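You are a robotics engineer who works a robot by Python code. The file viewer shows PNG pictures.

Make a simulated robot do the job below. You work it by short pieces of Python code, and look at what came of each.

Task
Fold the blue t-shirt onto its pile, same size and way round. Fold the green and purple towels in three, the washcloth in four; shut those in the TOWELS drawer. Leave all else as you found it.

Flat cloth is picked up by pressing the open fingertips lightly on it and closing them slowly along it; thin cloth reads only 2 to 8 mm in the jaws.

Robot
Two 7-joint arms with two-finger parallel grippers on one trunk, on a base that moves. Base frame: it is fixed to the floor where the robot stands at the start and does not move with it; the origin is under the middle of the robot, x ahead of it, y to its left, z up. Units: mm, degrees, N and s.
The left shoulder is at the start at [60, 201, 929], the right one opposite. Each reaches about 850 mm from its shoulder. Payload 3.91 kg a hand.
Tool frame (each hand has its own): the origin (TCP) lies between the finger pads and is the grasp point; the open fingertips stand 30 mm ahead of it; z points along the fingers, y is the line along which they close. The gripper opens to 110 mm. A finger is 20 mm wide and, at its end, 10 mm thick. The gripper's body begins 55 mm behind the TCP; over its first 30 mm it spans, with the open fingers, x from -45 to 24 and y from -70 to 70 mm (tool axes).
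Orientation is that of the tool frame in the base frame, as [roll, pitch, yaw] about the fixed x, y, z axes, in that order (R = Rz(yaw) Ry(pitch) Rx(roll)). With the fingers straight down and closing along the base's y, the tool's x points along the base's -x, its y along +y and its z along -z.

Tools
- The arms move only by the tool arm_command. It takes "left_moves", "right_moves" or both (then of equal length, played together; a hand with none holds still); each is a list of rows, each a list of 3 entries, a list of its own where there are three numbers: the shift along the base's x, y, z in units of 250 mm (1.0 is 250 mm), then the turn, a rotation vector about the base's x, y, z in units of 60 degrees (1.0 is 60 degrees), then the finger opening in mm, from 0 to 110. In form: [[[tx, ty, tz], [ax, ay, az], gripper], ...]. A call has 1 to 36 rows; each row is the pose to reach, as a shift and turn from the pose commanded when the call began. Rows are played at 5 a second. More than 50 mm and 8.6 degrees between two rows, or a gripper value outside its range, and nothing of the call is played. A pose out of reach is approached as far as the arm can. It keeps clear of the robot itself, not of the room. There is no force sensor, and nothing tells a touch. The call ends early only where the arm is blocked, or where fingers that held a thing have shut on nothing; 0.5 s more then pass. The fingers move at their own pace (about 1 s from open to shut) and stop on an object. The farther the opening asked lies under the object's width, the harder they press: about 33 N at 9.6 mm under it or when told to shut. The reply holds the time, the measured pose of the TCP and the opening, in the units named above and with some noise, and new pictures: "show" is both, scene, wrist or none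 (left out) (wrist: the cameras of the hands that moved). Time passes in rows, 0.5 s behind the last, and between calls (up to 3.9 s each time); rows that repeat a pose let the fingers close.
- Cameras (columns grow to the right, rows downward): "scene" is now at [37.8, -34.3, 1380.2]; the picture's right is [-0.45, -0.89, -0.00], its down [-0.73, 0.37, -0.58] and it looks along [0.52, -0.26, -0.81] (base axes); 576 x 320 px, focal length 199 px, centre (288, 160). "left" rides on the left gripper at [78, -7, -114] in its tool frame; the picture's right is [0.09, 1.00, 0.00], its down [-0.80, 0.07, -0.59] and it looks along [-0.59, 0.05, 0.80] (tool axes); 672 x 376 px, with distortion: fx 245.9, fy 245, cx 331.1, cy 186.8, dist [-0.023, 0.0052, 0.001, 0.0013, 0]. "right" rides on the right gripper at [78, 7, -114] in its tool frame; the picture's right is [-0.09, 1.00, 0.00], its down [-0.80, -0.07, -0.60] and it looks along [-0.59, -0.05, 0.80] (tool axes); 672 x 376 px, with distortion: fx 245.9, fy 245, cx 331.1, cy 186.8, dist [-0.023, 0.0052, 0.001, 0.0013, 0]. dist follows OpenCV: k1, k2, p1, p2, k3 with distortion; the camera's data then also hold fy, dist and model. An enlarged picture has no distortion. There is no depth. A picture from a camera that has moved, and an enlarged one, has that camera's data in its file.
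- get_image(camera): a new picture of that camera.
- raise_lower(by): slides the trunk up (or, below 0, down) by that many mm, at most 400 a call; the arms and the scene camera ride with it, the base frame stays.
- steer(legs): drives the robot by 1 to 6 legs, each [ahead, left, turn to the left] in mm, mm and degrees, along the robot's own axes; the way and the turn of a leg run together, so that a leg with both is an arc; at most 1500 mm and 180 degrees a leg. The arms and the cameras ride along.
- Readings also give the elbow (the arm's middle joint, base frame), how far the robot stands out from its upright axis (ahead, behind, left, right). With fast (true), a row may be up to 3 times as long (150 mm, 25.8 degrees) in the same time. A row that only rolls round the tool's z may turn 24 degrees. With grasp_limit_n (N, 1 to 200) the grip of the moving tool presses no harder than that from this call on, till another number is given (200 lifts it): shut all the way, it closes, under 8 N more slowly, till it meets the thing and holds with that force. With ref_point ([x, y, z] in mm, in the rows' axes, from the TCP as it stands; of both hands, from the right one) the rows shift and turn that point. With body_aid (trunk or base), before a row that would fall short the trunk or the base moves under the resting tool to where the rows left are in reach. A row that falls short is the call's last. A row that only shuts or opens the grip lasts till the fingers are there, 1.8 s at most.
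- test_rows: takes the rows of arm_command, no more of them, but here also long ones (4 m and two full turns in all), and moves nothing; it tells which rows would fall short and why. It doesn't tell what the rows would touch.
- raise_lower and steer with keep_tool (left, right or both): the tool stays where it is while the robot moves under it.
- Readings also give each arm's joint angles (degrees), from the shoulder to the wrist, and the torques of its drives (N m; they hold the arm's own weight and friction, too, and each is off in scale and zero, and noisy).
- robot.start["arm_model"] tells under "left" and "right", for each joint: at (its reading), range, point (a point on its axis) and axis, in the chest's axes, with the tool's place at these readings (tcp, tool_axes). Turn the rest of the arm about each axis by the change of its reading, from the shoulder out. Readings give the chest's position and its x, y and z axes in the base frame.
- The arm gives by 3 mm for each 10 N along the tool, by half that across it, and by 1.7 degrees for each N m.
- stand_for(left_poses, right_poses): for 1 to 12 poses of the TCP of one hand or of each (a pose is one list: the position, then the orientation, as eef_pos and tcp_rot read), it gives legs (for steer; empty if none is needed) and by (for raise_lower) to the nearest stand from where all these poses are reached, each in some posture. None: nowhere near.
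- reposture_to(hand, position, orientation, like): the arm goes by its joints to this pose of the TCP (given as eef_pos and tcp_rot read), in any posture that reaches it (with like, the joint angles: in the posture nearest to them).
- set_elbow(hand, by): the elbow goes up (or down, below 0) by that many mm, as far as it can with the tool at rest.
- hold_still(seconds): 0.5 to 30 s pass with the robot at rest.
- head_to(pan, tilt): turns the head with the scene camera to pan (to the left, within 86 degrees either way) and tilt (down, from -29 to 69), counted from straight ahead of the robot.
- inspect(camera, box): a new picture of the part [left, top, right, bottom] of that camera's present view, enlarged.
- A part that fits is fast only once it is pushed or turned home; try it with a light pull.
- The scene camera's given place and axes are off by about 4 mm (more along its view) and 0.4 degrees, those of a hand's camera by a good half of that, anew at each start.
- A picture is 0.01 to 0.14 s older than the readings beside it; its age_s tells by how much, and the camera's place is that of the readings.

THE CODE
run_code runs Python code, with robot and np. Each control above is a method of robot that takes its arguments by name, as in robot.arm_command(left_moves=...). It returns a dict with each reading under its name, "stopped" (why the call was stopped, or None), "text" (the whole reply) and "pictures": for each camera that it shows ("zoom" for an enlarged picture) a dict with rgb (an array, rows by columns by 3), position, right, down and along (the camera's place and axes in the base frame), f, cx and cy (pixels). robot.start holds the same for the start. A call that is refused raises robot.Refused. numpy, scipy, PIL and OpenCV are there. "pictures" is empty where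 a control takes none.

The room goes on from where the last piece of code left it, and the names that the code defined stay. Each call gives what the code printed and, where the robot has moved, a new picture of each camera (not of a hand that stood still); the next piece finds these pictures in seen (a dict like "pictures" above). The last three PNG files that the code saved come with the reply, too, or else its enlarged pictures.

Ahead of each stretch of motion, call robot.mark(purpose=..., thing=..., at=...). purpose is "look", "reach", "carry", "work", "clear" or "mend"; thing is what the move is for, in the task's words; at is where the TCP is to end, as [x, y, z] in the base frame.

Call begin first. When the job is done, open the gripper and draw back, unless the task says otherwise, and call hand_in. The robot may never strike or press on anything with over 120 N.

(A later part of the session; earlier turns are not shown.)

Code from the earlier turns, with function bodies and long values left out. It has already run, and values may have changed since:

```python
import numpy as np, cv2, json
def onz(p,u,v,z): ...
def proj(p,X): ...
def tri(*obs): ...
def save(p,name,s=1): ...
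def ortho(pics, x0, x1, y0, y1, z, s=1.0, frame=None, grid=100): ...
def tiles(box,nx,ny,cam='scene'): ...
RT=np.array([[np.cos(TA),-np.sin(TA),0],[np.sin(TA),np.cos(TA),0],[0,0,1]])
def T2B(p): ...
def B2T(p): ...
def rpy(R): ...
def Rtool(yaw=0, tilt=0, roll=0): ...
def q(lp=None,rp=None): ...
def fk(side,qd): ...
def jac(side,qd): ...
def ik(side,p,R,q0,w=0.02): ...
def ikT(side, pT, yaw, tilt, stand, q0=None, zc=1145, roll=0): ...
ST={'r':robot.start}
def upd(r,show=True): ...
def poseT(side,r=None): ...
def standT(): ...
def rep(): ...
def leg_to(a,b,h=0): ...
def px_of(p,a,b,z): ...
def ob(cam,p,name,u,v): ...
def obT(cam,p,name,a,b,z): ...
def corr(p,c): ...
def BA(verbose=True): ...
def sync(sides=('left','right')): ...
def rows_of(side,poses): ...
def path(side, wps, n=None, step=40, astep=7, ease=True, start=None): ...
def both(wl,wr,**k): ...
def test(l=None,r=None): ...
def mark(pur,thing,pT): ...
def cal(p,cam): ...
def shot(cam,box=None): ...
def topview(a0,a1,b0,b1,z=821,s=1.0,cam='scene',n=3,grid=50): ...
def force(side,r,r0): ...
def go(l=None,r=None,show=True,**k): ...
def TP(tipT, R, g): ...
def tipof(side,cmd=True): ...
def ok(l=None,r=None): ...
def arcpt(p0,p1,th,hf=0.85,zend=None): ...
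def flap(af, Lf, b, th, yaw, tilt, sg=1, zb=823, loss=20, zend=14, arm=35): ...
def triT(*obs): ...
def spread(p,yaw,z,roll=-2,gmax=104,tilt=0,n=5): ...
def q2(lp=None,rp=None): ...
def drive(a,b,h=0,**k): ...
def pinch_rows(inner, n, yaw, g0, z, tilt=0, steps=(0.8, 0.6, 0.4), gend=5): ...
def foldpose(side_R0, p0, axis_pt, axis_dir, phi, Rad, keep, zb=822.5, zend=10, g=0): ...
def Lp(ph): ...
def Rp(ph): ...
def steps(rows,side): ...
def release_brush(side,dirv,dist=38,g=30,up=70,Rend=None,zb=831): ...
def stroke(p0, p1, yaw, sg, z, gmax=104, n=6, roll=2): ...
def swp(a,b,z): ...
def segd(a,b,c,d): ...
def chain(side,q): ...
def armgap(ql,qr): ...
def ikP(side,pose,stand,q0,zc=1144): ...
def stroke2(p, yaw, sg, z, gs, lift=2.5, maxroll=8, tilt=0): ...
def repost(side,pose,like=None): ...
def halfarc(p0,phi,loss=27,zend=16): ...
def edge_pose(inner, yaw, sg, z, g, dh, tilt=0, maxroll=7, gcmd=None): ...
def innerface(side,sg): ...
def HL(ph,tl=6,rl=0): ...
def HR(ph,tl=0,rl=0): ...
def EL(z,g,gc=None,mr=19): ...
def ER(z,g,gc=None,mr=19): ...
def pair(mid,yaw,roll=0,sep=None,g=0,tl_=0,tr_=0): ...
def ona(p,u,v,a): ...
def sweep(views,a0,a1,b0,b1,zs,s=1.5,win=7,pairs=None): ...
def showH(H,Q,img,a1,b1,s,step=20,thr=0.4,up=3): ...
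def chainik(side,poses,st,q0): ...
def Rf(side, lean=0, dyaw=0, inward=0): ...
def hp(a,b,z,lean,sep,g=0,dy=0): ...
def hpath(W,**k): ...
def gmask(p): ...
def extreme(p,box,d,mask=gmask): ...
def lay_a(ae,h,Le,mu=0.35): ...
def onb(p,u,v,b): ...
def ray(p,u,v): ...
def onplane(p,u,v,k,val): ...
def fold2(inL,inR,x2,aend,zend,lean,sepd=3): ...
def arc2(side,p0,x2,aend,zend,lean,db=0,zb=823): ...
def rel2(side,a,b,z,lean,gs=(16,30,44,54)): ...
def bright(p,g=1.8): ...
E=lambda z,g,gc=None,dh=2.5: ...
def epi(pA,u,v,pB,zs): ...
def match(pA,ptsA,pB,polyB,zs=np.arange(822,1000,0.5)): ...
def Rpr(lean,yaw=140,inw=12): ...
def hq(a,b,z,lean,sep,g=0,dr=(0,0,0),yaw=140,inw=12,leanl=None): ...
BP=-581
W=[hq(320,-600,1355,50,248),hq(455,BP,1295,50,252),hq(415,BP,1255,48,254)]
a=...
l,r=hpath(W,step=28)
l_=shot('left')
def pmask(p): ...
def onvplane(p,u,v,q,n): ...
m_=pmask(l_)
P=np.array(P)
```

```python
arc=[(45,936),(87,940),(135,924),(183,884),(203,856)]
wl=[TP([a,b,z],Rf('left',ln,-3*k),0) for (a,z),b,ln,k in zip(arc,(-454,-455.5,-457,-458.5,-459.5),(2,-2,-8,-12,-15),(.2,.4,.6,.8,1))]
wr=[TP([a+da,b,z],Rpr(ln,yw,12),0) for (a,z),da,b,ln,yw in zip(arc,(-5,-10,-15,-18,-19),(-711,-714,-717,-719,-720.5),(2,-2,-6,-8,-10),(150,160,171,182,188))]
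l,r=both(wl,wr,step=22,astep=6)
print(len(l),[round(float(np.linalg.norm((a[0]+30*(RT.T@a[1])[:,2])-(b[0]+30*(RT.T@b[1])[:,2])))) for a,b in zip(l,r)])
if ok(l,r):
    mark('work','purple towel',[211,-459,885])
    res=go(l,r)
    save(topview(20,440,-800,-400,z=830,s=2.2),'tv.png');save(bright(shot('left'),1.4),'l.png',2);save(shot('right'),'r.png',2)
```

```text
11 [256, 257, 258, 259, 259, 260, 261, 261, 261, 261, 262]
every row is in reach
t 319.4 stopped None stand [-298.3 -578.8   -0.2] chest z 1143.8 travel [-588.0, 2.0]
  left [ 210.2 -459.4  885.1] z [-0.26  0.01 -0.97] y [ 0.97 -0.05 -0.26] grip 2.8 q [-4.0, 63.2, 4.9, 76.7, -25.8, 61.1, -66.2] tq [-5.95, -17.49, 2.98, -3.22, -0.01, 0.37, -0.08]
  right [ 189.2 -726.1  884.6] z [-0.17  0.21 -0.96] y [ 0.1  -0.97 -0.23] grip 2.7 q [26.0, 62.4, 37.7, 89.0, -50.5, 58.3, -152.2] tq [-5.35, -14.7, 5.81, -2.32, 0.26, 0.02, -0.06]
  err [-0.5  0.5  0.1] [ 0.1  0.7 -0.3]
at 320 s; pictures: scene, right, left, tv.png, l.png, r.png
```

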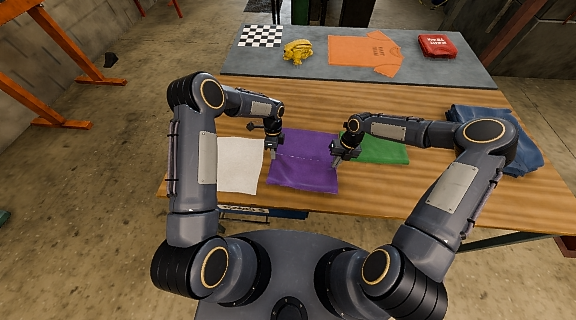

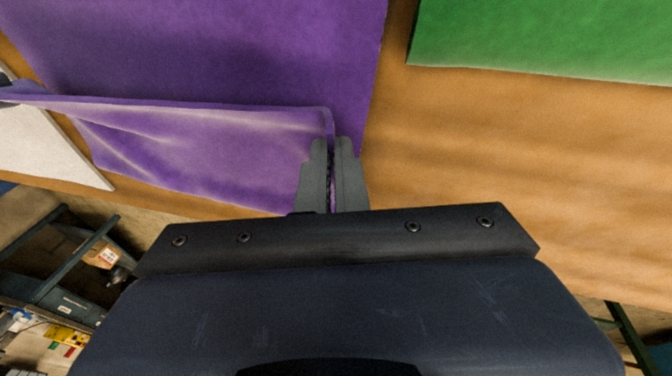

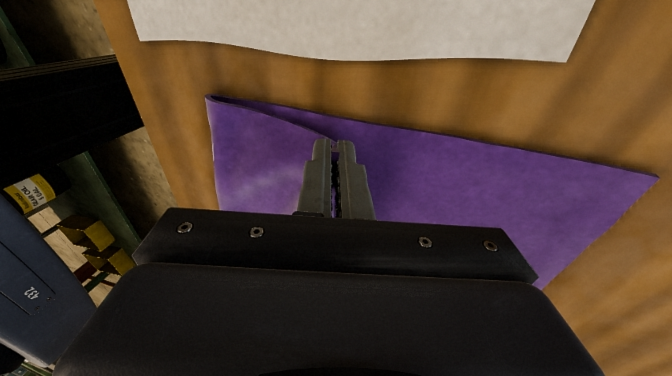

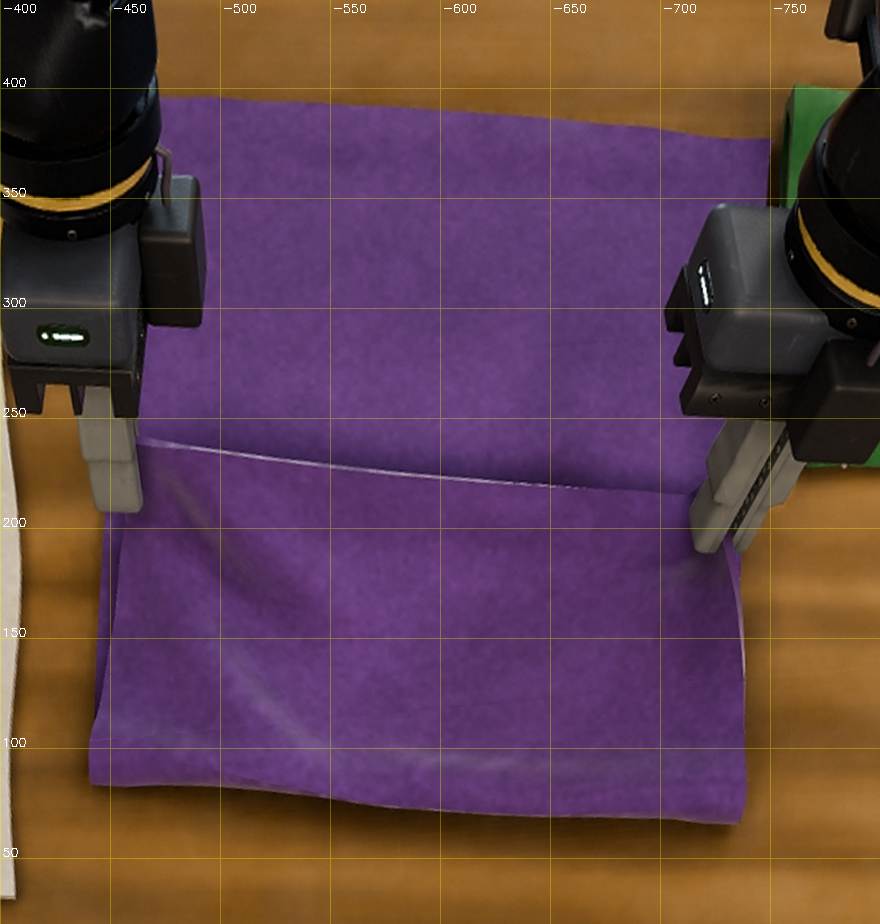

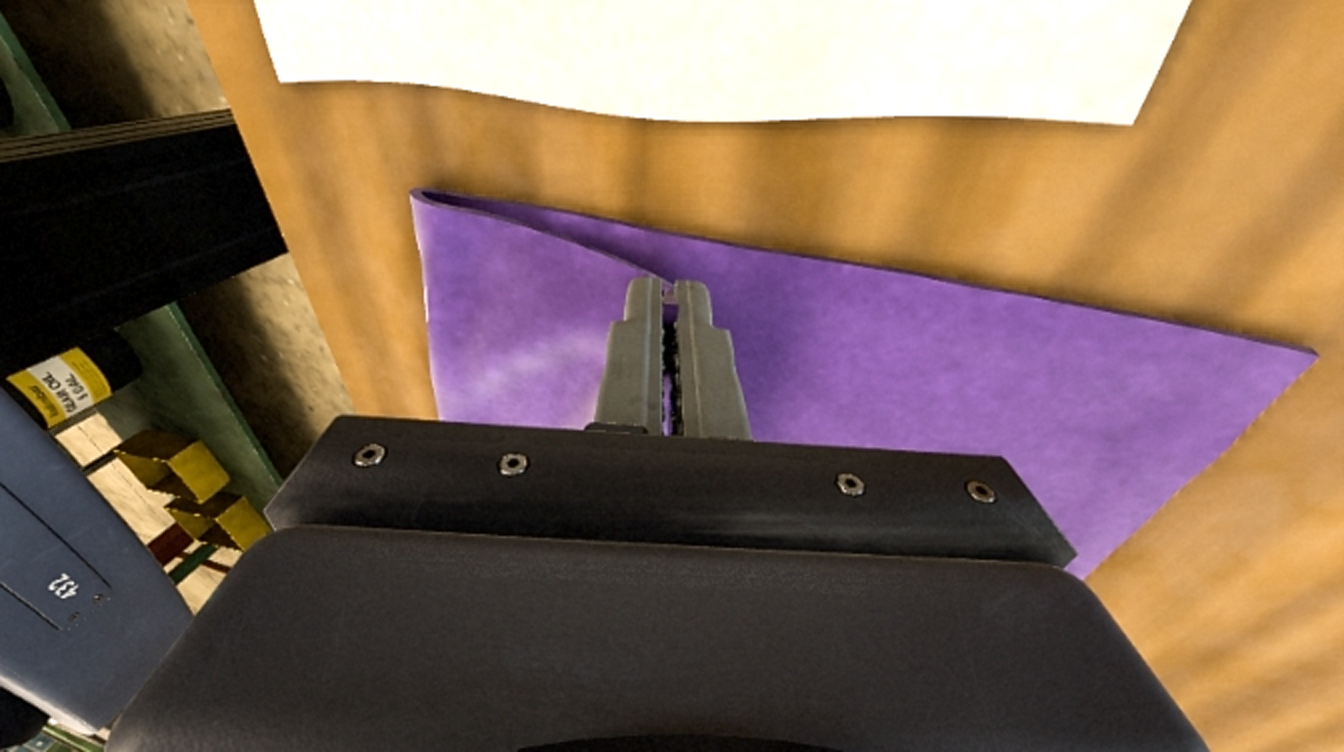

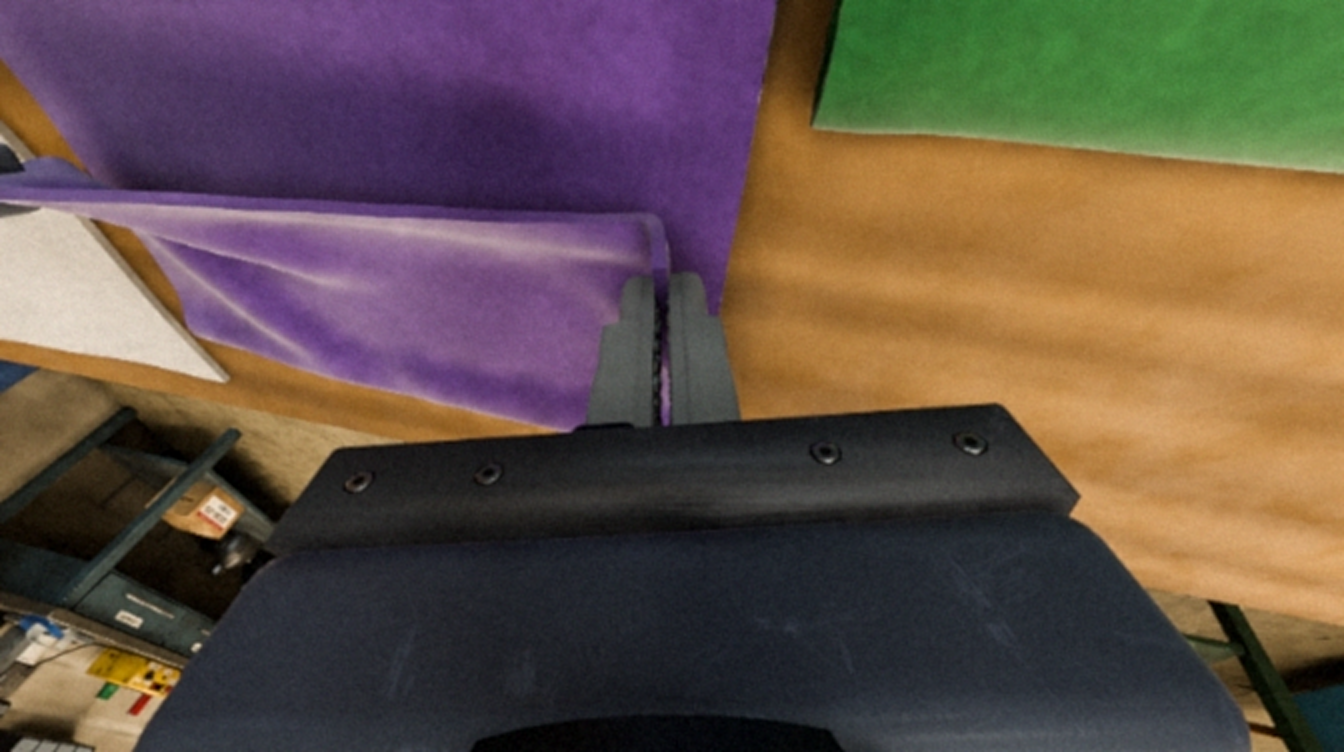

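```python
RL=Rf('left',-15,-3);RR=Rpr(-10,188,12);yL=(RT.T@RL)[:,1]
pL=np.array([209,-455.5,838.]);pR=np.array([189,-719.5,838.])
l=[TP([207,-457.5,846],RL,0),TP(pL,RL,0),TP(pL+yL*[1,1,0]*6,RL,16),TP(pL+yL*[1,1,0]*14,RL,32),TP(pL+yL*[1,1,0]*19+[0,0,3],RL,42),TP(pL+yL*[1,1,0]*22+[0,0,14],RL,42),TP(pL+yL*[1,1,0]*28+[0,0,36],RL,42)]
r=[TP([187,-720,846],RR,0),TP(pR,RR,0),TP(pR+[0,-3,0],RR,16),TP(pR+[0,-7,1],RR,32),TP(pR+[0,-9,3],RR,42),TP(pR+[2,-9,14],RR,42),TP(pR+[8,-9,36],RR,42)]
if ok(l,r):
    mark('clear','purple towel',[244,-457,903])
    res=go(l,r)
    save(topview(20,440,-800,-400,z=825,s=2.2),'tv.png');save(bright(shot('left'),1.4),'l.png',2);save(shot('right'),'r.png',2)
```

```text
every row is in reach
t 321.4 stopped None stand [-298.3 -578.8   -0.2] chest z 1143.7 travel [-588.0, 2.0]
  left [ 243.5 -457.7  903.1] z [-0.26  0.02 -0.97] y [ 0.96 -0.05 -0.26] grip 42.0 q [-4.1, 65.2, 5.7, 67.4, -25.1, 68.2, -69.4] tq [-5.99, -18.88, 3.24, -3.33, -0.01, 0.24, -0.09]
  right [ 202.9 -734.1  903.1] z [-0.17  0.21 -0.96] y [ 0.1  -0.97 -0.23] grip 42.4 q [25.9, 61.4, 38.9, 85.7, -48.3, 62.2, -155.1] tq [-5.77, -14.49, 5.95, -2.52, 0.38, 0.09, -0.05]
  err [-0.2 -0.4  0.1] [0.8 0.7 0.2]
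at 321 s; pictures: scene, right, left, tv.png, l.png, r.png
```

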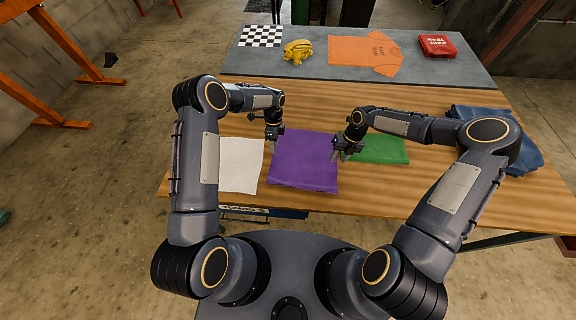

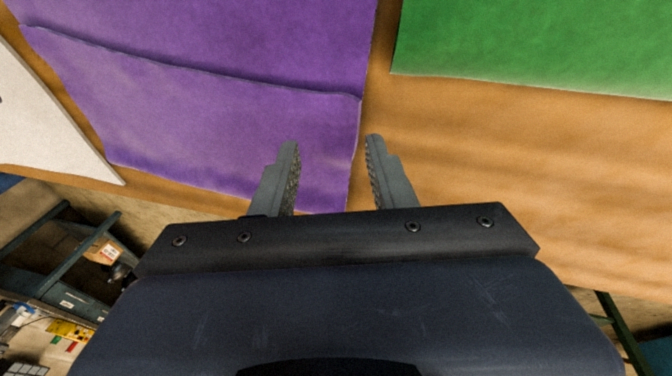

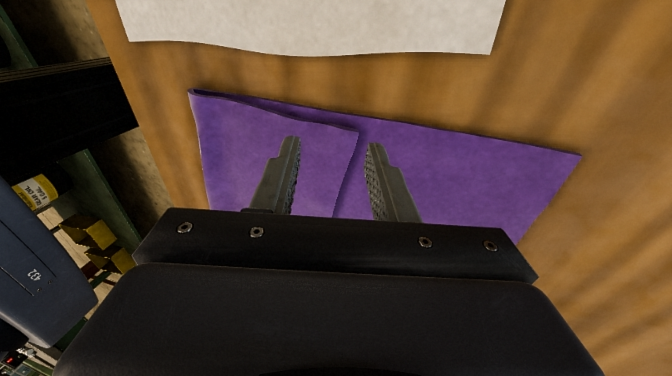

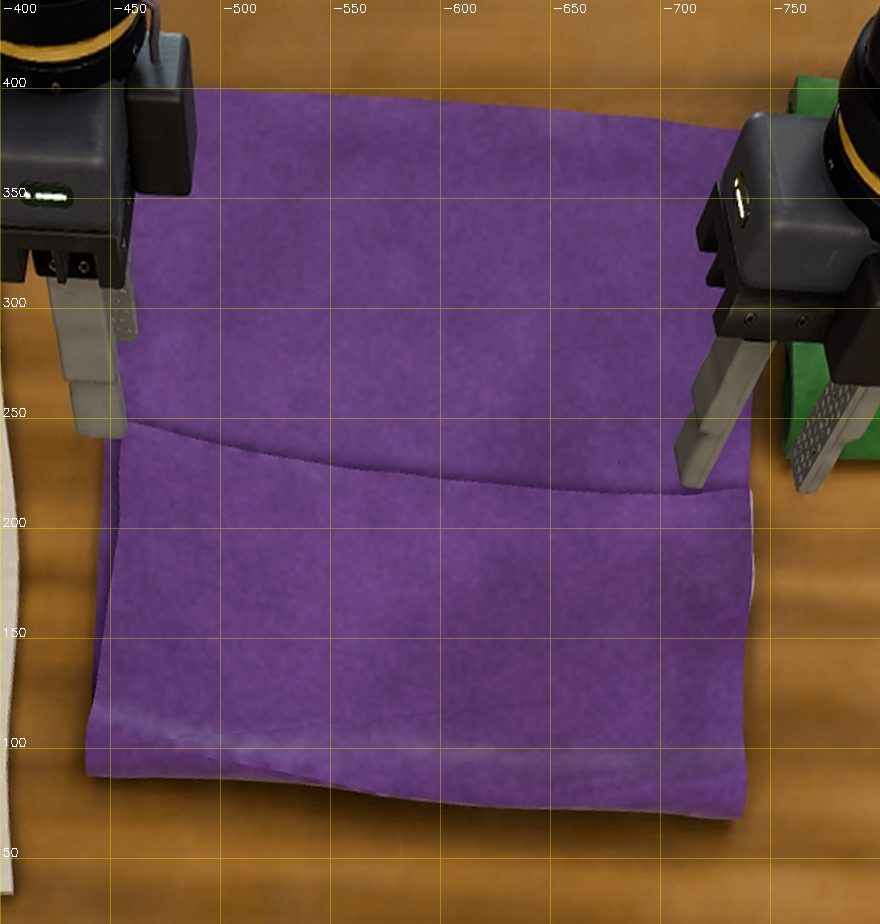

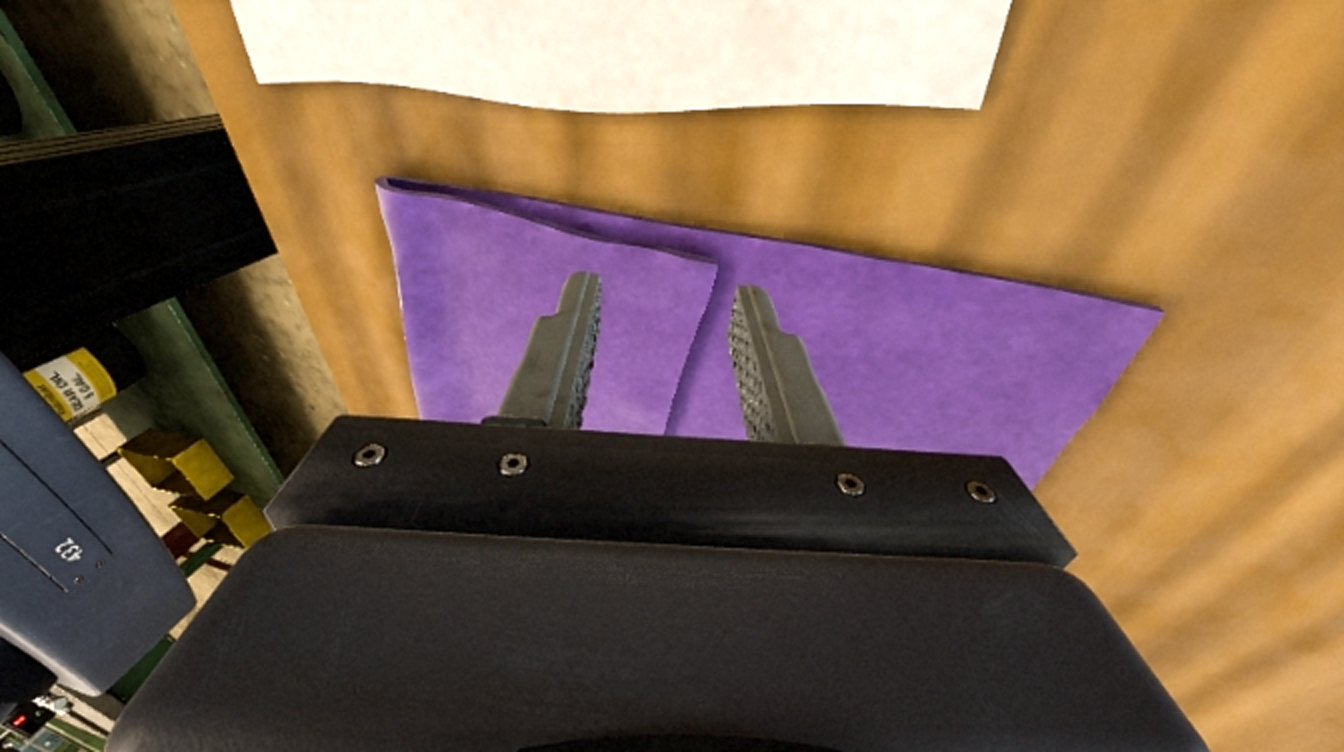

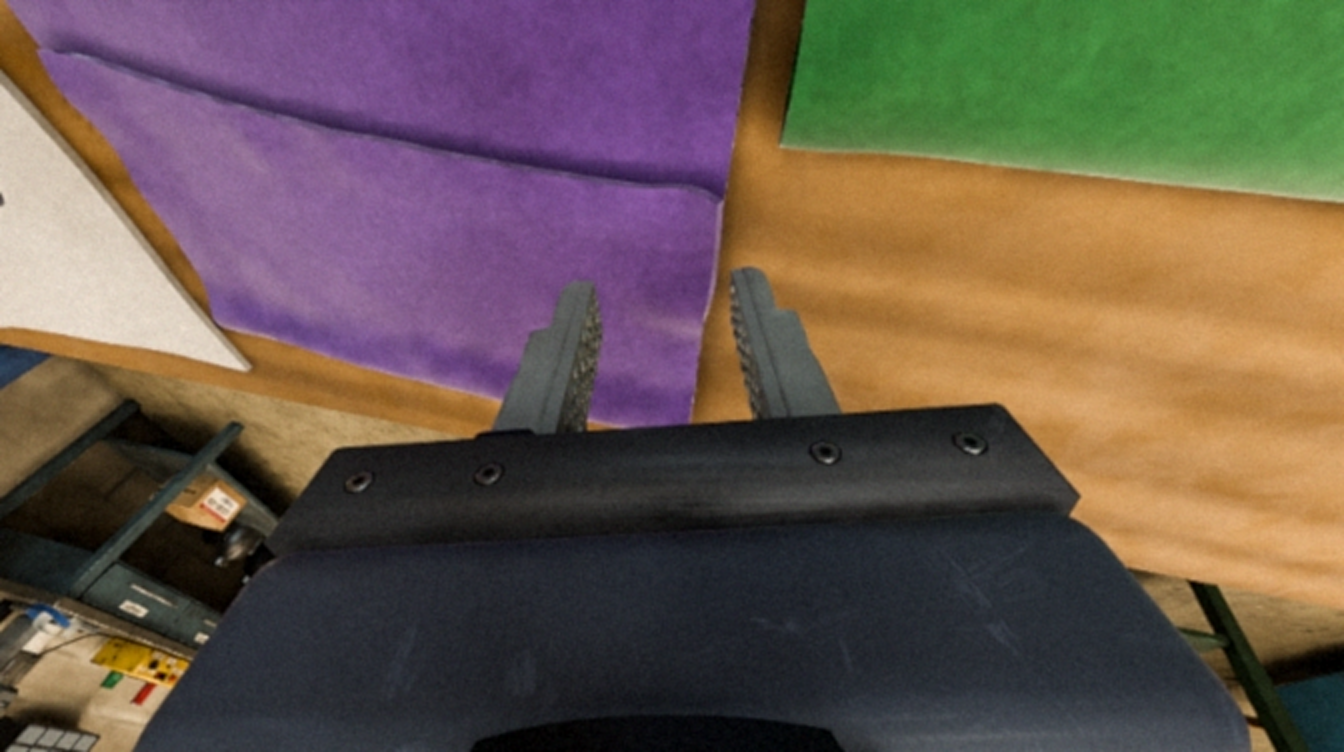

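```python
fL=onplane(shot('left'),1163/2,311/2,2,823.5);print(fL)
t=np.array([0.9986,-0.052]);n=np.array([0.052,0.9986])
fR=np.array([383,-751.])
inL=np.array([403,-454.])-33*t-15*n;inR=fR-33*t+15*n
EL=lambda z,g,gc=None,dh=3.5,mr=7: edge_pose(inL,-93,-1,z,g,dh,maxroll=mr,gcmd=gc)
ER=lambda z,g,gc=None,dh=3.5,mr=7: edge_pose(inR,87,1,z,g,dh,maxroll=mr,gcmd=gc)
l,r=both([TP([330,-464,880],Rf('left',-8,-3),40),EL(850,38)],[TP([290,-732,885],Rpr(-7,135,6),40),ER(850,38)],step=40,astep=8)
print(len(l))
o=ok(l+[EL(822,38)],r+[ER(822,38)])
```

```text
[ 405.45022202 -456.46804167  823.5       ]
15
left hand would fall short: row 15, 16 (row 15: joint 4 at its end (1 is at the shoulder); short by 9.0 mm and 0.0 degrees; no clear posture reaches the last pose from here; it does with the base 100.0 mm ahead and 0.0 to the left; it does with the tool turned by [14.0, -26.0, -2.0] degrees about the base axes; with body_aid the robot looks for a place from which the rows are in reach)
at 321 s; pictures: scene
```

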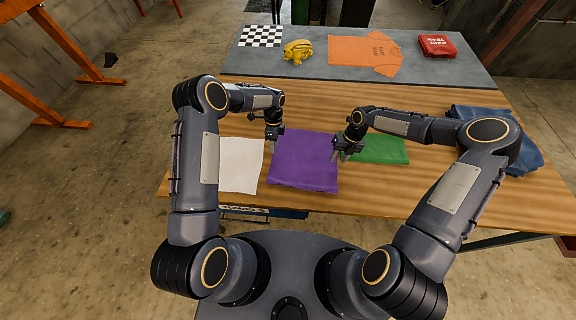

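```python
mark('reach','purple towel',[388,-468,880])
drive(-248,-585,0)
l,r=both([TP([345,-467,878],Rf('left',-9,-3),40),EL(850,38)],[TP([315,-734,882],Rpr(-7,135,6),40),ER(850,38)],step=40,astep=8)
if ok(l+[EL(822,38)],r+[ER(822,38)]):
    res=go(l,r)
    l_=shot('left');r_=shot('right');save(bright(l_,1.3),'l.png',2);save(r_,'r.png',2)
```

```text
t 322.9 stopped None stand [-250.2 -581.1    0.1] chest z 1143.8 travel [-588.0, 2.0]
  left [ 294.6 -461.7  903.1] z [-0.26  0.01 -0.97] y [ 0.96 -0.05 -0.26] grip 42.0 q [-4.0, 65.2, 5.7, 67.3, -25.1, 68.3, -69.5] tq [-6.23, -19.17, 2.82, -3.7, -0.01, 0.06, -0.08]
  right [ 254.1 -739.3  902.9] z [-0.17  0.21 -0.96] y [ 0.1  -0.97 -0.23] grip 42.4 q [26.0, 61.3, 38.8, 85.9, -48.4, 62.0, -155.1] tq [-5.02, -15.23, 5.93, -2.14, 0.28, -0.04, -0.04]
every row is in reach
t 327.1 stopped None stand [-250.2 -581.1    0.1] chest z 1143.8 travel [-588.0, 2.0]
  left [ 390.9 -467.6  878.9] z [-0.09  0.   -1.  ] y [ 0.99 -0.05 -0.09] grip 39.1 q [-4.1, 77.4, 5.5, 43.5, -26.7, 69.0, -74.7] tq [-6.66, -20.94, 2.1, -4.55, -0.1, 0.07, -0.14]
  right [ 371.4 -734.9  878. ] z [-0.09  0.   -1.  ] y [-0.99  0.05  0.09] grip 39.3 q [3.7, 72.1, 14.0, 53.8, -36.5, 66.0, -66.2] tq [-6.12, -18.2, 3.11, -4.33, -0.02, -0.01, 0.06]
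  err [0.  0.8 0.8] [-1.   0.5 -0.1]
at 327 s; pictures: scene, right, left, l.png, r.png
```

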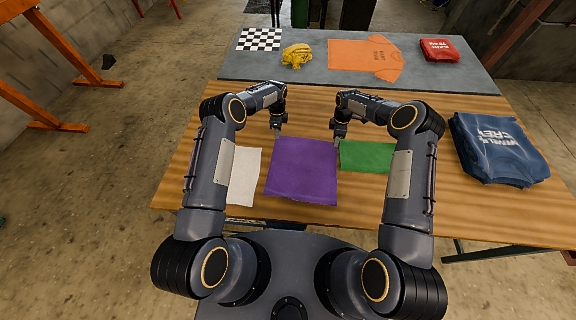

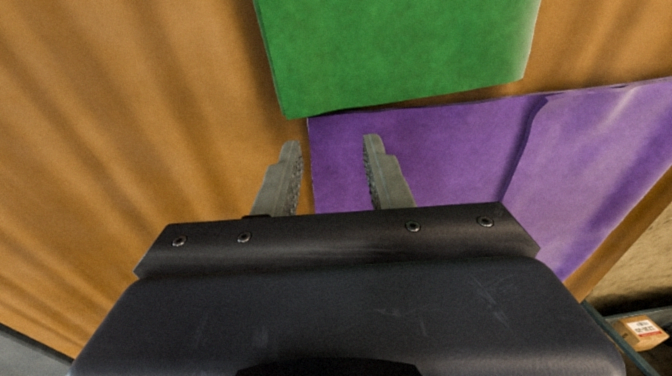

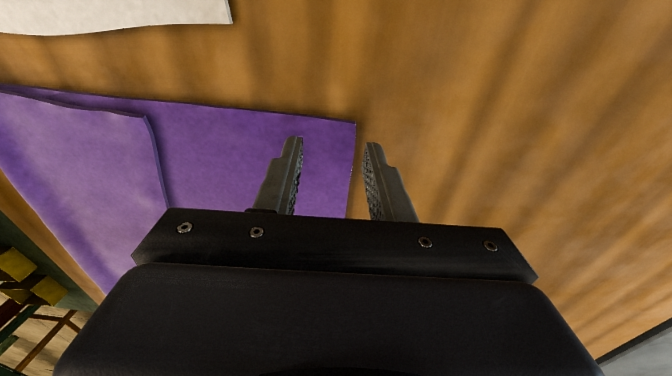

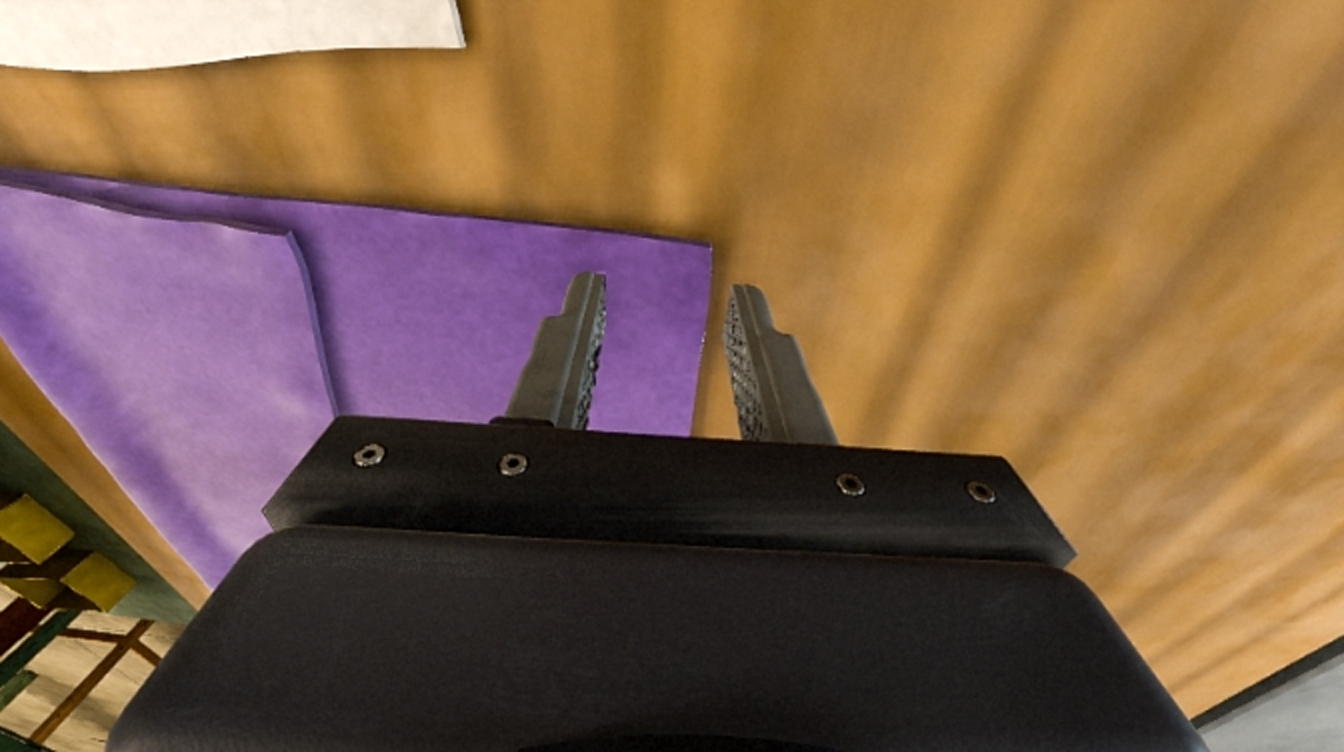

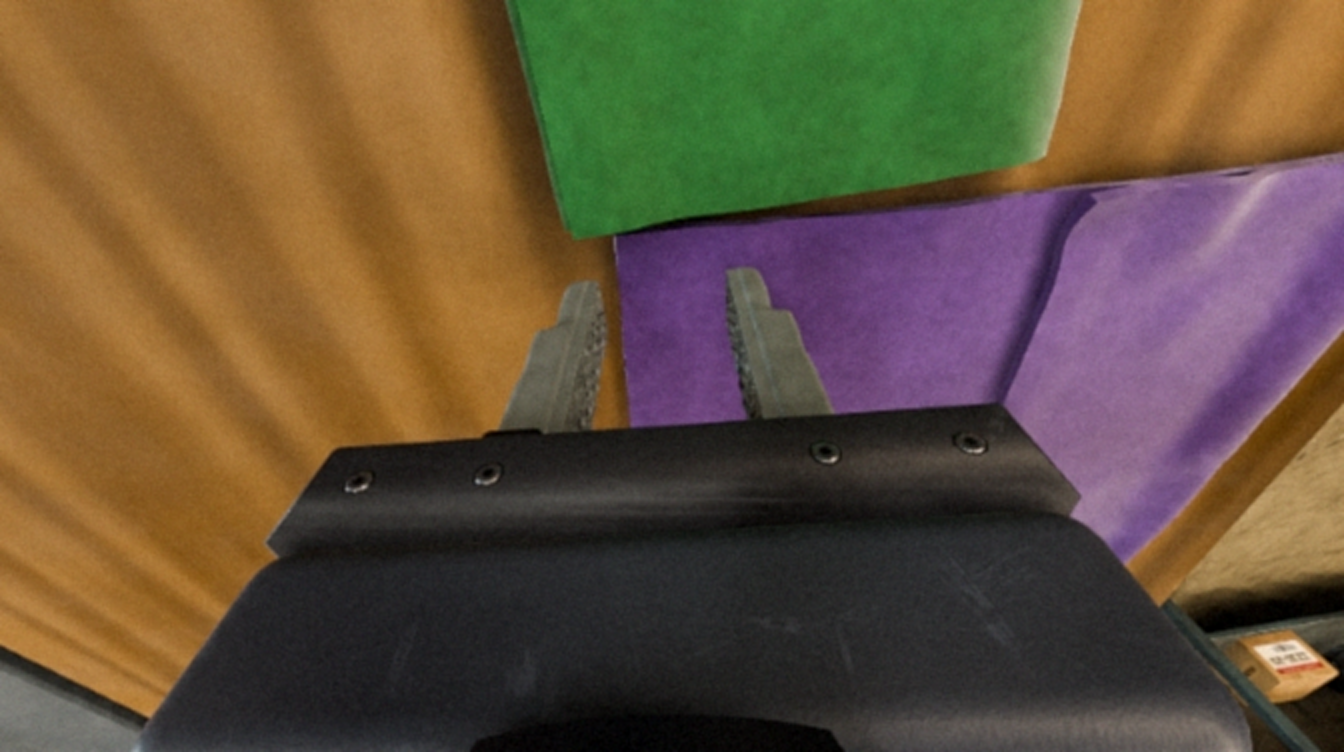

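```python
cL=onplane(l_,711/2,246/2,2,823.5);cR=onplane(r_,615/2,237/2,2,823.5);print(cL,cR,'hem',onplane(l_,290/2,236/2,2,828),onplane(r_,1095/2,203/2,2,828))
inL=cL[:2]-34*t-15*n;inR=cR[:2]-34*t+17*n
r0=ST['r']
seq=[(835,38,None,3.5,7),(825,38,None,3.5,7),(821.8,38,None,3.5,7),(821.8,38,None,3.5,7),(821.5,32,None,2.5,5),(821.3,26,None,2.5,5),(821.2,20,None,2.5,5),(821.1,14,None,2.5,5),(821.1,5,0,2.5,5),(821.1,5,0,2.5,5)]
l=[EL(*s) for s in seq];r=[ER(*s) for s in seq]
if ok(l,r):
    mark('reach','purple towel',[inL[0]+5,inL[1],851])
    res=go(l,r)
    save(bright(shot('left',[240,70,420,200]),1.6),'l.png');save(shot('right',[240,70,420,200]),'r.png')
```

```text
[ 403.43993472 -456.30757654  823.5       ] [ 381.31150021 -752.85061141  823.5       ] hem [ 243.56183979 -460.60821913  828.        ] [ 204.65065033 -736.92142286  828.        ]
every row is in reach
t 329.2 stopped None stand [-250.1 -581.1    0.1] chest z 1143.7 travel [-588.0, 2.0]
  left [ 375.2 -469.2  852.7] z [-0.09  0.   -1.  ] y [ 0.99 -0.05 -0.09] grip 6.0 q [-3.5, 77.4, 4.8, 49.1, -27.3, 63.5, -72.8] tq [-5.97, -18.67, 1.73, -3.04, -0.06, 0.11, -0.05]
  right [ 353.6 -734.   852.7] z [-0.09  0.01 -1.  ] y [-0.99  0.05  0.09] grip 6.9 q [5.2, 72.2, 14.2, 59.4, -38.8, 60.8, -63.5] tq [-5.05, -15.48, 2.68, -2.73, -0.03, 0.25, 0.04]
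  err [1.4 0.6 1.9] [0.2 0.4 1.9]
at 329 s; pictures: scene, right, left, l.png, r.png
```

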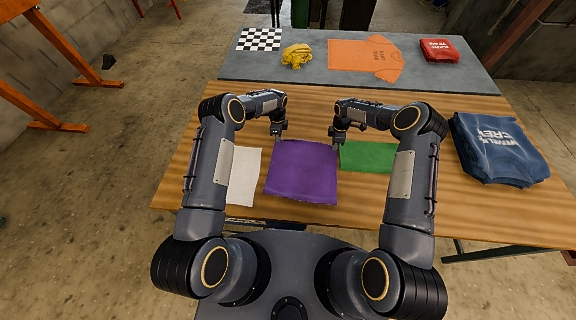

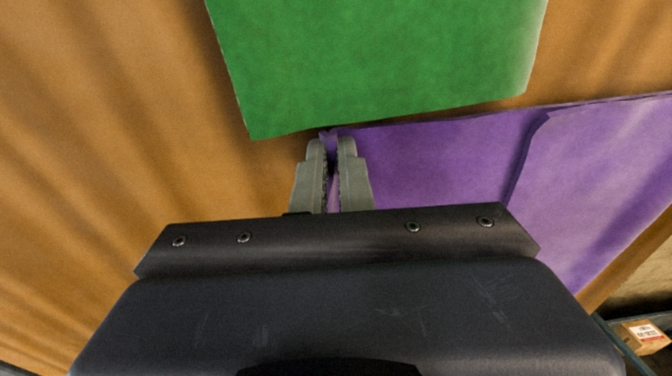

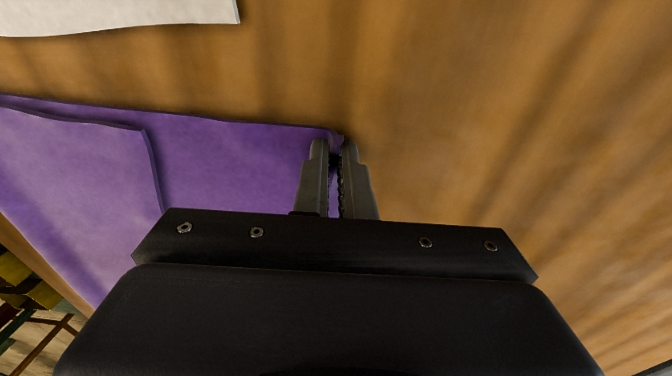

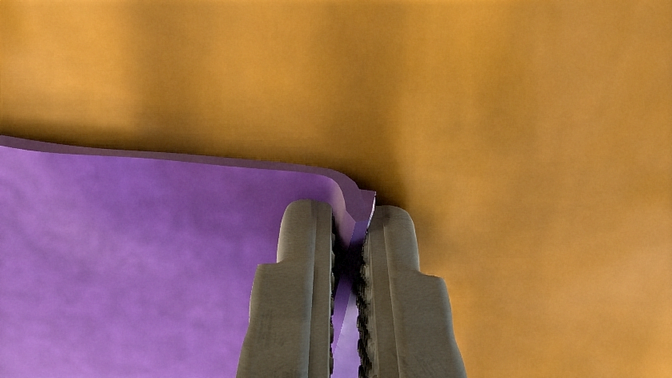

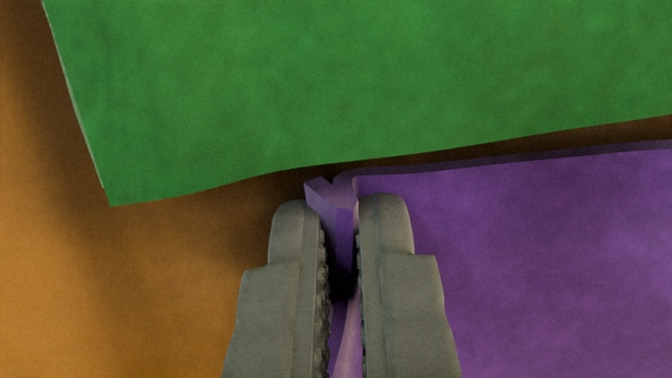

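```python
def arc3(side,p0,dirv,d,e,zend,lean,dyaw,db=0,zb=823,lean0=0):
    # p0: held place; dirv: direction of the fold's travel; d: way to the fold line; e: way from there to the end
    p0=np.array(p0,float);dirv=np.array(dirv,float);nn=np.array([0,db])
    P=[(2,zb+19,0,0),(0.37*d,zb+0.63*d,0.25,1),(d-8,zb+0.95*d,0.55,1),(d+0.60*(e+15),zb+4+0.63*(e+15),0.9,1),(d+e-8,zend+22,1,1)]
    return [TP([*(p0+dirv*s+nn*w),z],Rf(side,lean0+(lean-lean0)*k,dyaw),0) for s,z,k,w in P]
pL=tipof('left')[:2];pR=tipof('right')[:2];print(pL,pR)
dL=pL[0]-248.5;dR=pR[0]-228
l,r=both(arc3('left',pL,-t,dL,248.5-132,836,35,-3,-1,lean0=-4),arc3('right',pR,-t,dR,228-113,836,35,-3,1,lean0=-4),step=24,astep=6)
if ok(l,r):
    mark('work','purple towel',[123,-458,883])
    res=go(l,r)
    save(topview(20,320,-800,-400,z=830,s=2.4),'tv.png');l_=shot('left');r_=shot('right');save(bright(l_,1.4),'l.png',2);save(r_,'r.png',2)
```

```text
[ 371.19460834 -469.64891854] [ 350.73017383 -734.23675342]
every row is in reach
t 332.9 stopped None stand [-250.2 -581.1    0.1] chest z 1144.1 travel [-588.0, 2.0]
  left [ 123.  -457.8  883.2] z [ 0.57 -0.03 -0.82] y [ 0.82 -0.04  0.57] grip 5.5 q [-64.6, 82.7, -51.4, 139.7, -17.1, -46.1, -28.0] tq [-2.73, -12.32, -3.1, 1.06, 0.21, -0.36, -0.06]
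  right [ 103.2 -720.8  882.9] z [ 0.57 -0.03 -0.82] y [-0.82  0.05 -0.57] grip 5.7 q [-7.1, 57.5, 3.1, 143.1, -150.2, 59.1, 70.3] tq [-3.96, -10.63, 1.74, 0.69, -0.07, 0.53, -0.05]
  err [-0.2 -0.1  0.6] [-1.  -0.4  0.3]
at 333 s; pictures: scene, right, left, tv.png, l.png, r.png
```

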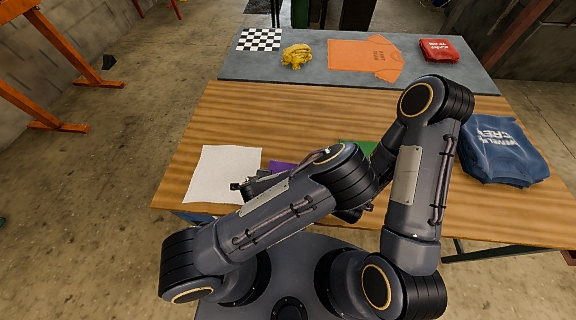

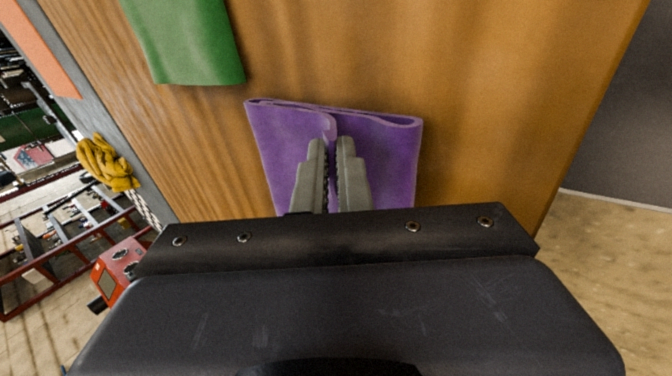

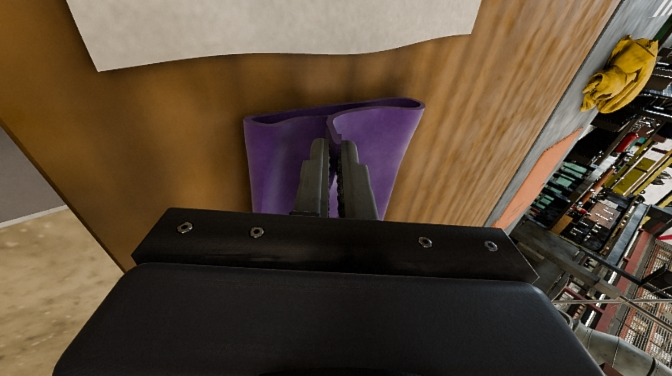

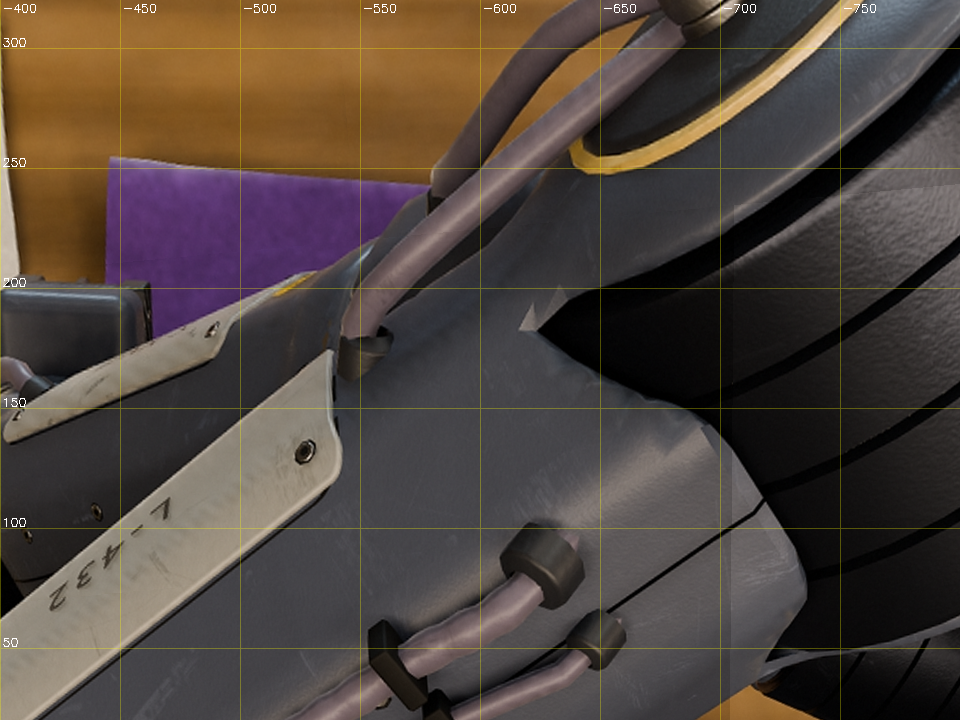

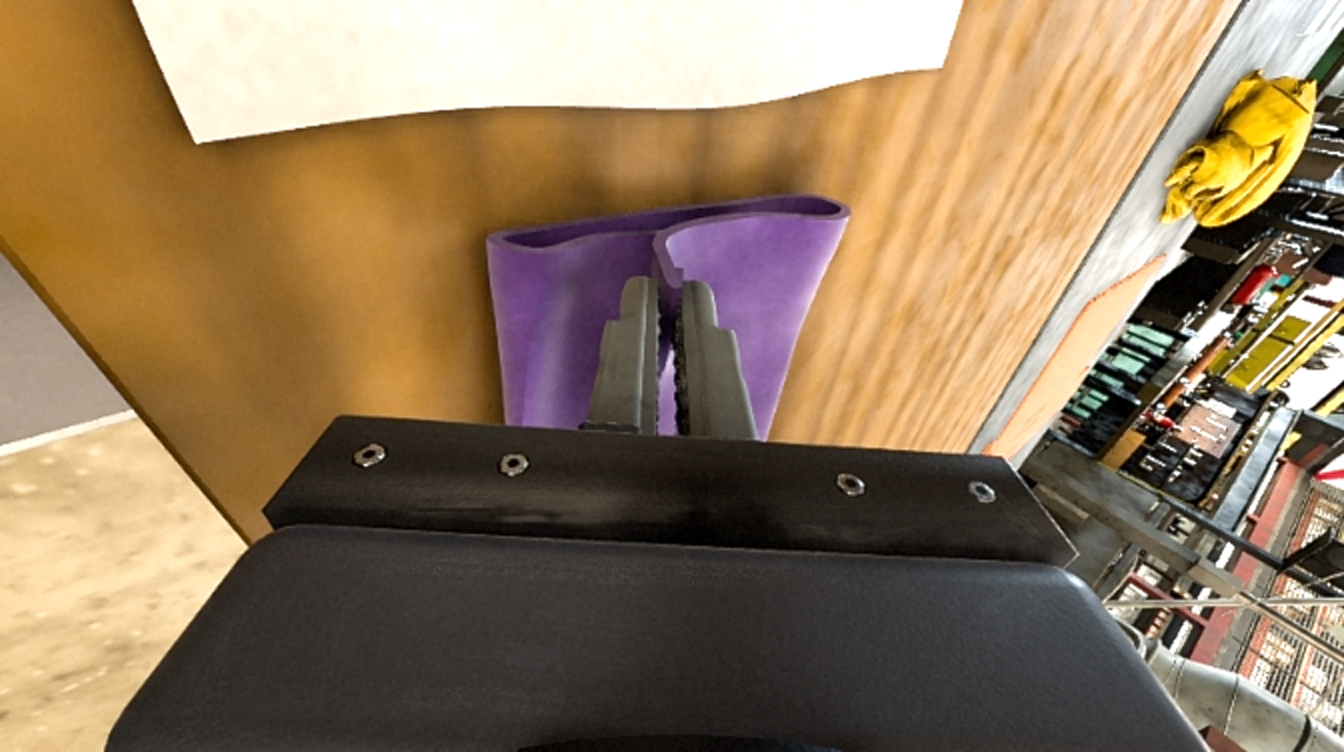

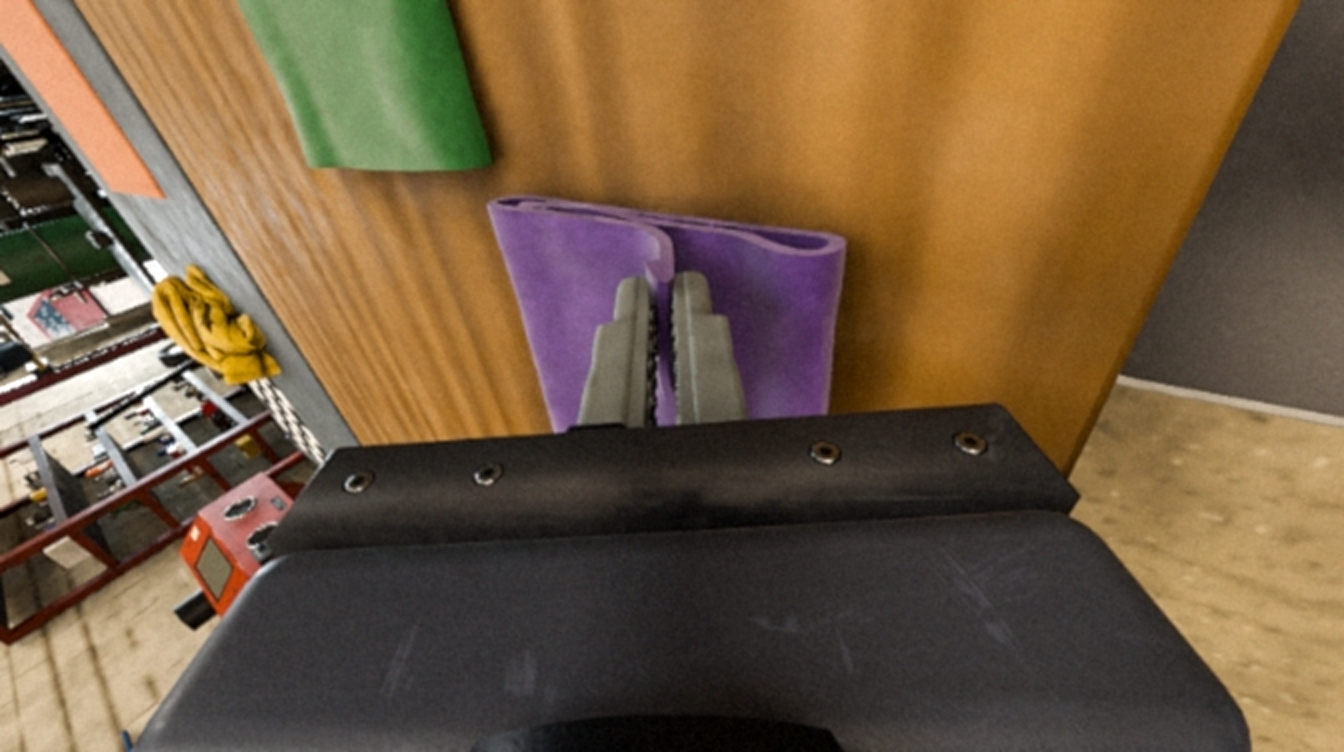

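```python
def rel3(side,p,z,lean,dyaw,dirv,gs=(16,30,44,54)):
    # dirv: the fold's direction of travel; the finger on that side stays put while the other opens
    dirv=np.array([*dirv,0.]);p=np.array([*p,z],float)
    R=Rf(side,lean,dyaw);sg=np.sign((RT.T@R)[:,1]@dirv);y=(RT.T@R)[:,1]*sg;inn=p+y*2.5
    rows=[TP(p-3*dirv+[0,0,8],R,0),TP(p,R,0)]+[TP(inn-y*g/2,R,g) for g in gs]
    g=gs[-1]
    for da,dz,k in ((12,0,0.85),(26,2,0.68),(40,10,0.5),(50,28,0.33),(54,50,0.15)):
        R=Rf(side,lean*k,dyaw);y=(RT.T@R)[:,1]*sg
        rows.append(TP(inn+dirv*da+[0,0,dz+3]-y*g/2,R,g))
    return rows
print(onplane(l_,490/2,240/2,2,828),onplane(r_,843/2,245/2,2,828))
l=rel3('left',(132,-458),843,35,-3,-t);r=rel3('right',(113,-721),843,35,-3,-t)
if ok(l,r):
    mark('clear','purple towel',[100,-456,928])
    res=go(l,r)
    save(topview(20,320,-800,-400,z=830,s=2.4),'tv.png');l_=shot('left');r_=shot('right');save(bright(l_,1.4),'l.png',2);save(r_,'r.png',2)
```

```text
[  97.20488527 -438.46396907  828.        ] [  71.84287948 -737.39450485  828.        ]
every row is in reach
t 336.7 stopped None stand [-250.2 -581.1    0.1] chest z 1143.9 travel [-588.0, 2.0]
  left [  99.6 -456.1  926.9] z [ 0.1  -0.01 -1.  ] y [ 0.99 -0.05  0.1 ] grip 53.9 q [-21.1, 38.1, -8.1, 129.8, -53.5, 19.4, -27.5] tq [-3.96, -10.88, 1.39, -1.54, -0.19, -0.24, -0.03]
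  right [  80.  -718.5  927.1] z [ 0.09 -0.01 -1.  ] y [-0.99  0.06 -0.09] grip 53.6 q [-59.2, 54.0, -54.7, 133.8, -113.9, -22.3, 46.5] tq [-2.71, -8.4, -1.48, -1.66, 0.03, 0.1, 0.01]
  err [-0.5  0.3 -0. ] [-1.1  0.8  0.2]
at 337 s; pictures: scene, right, left, tv.png, l.png, r.png
```

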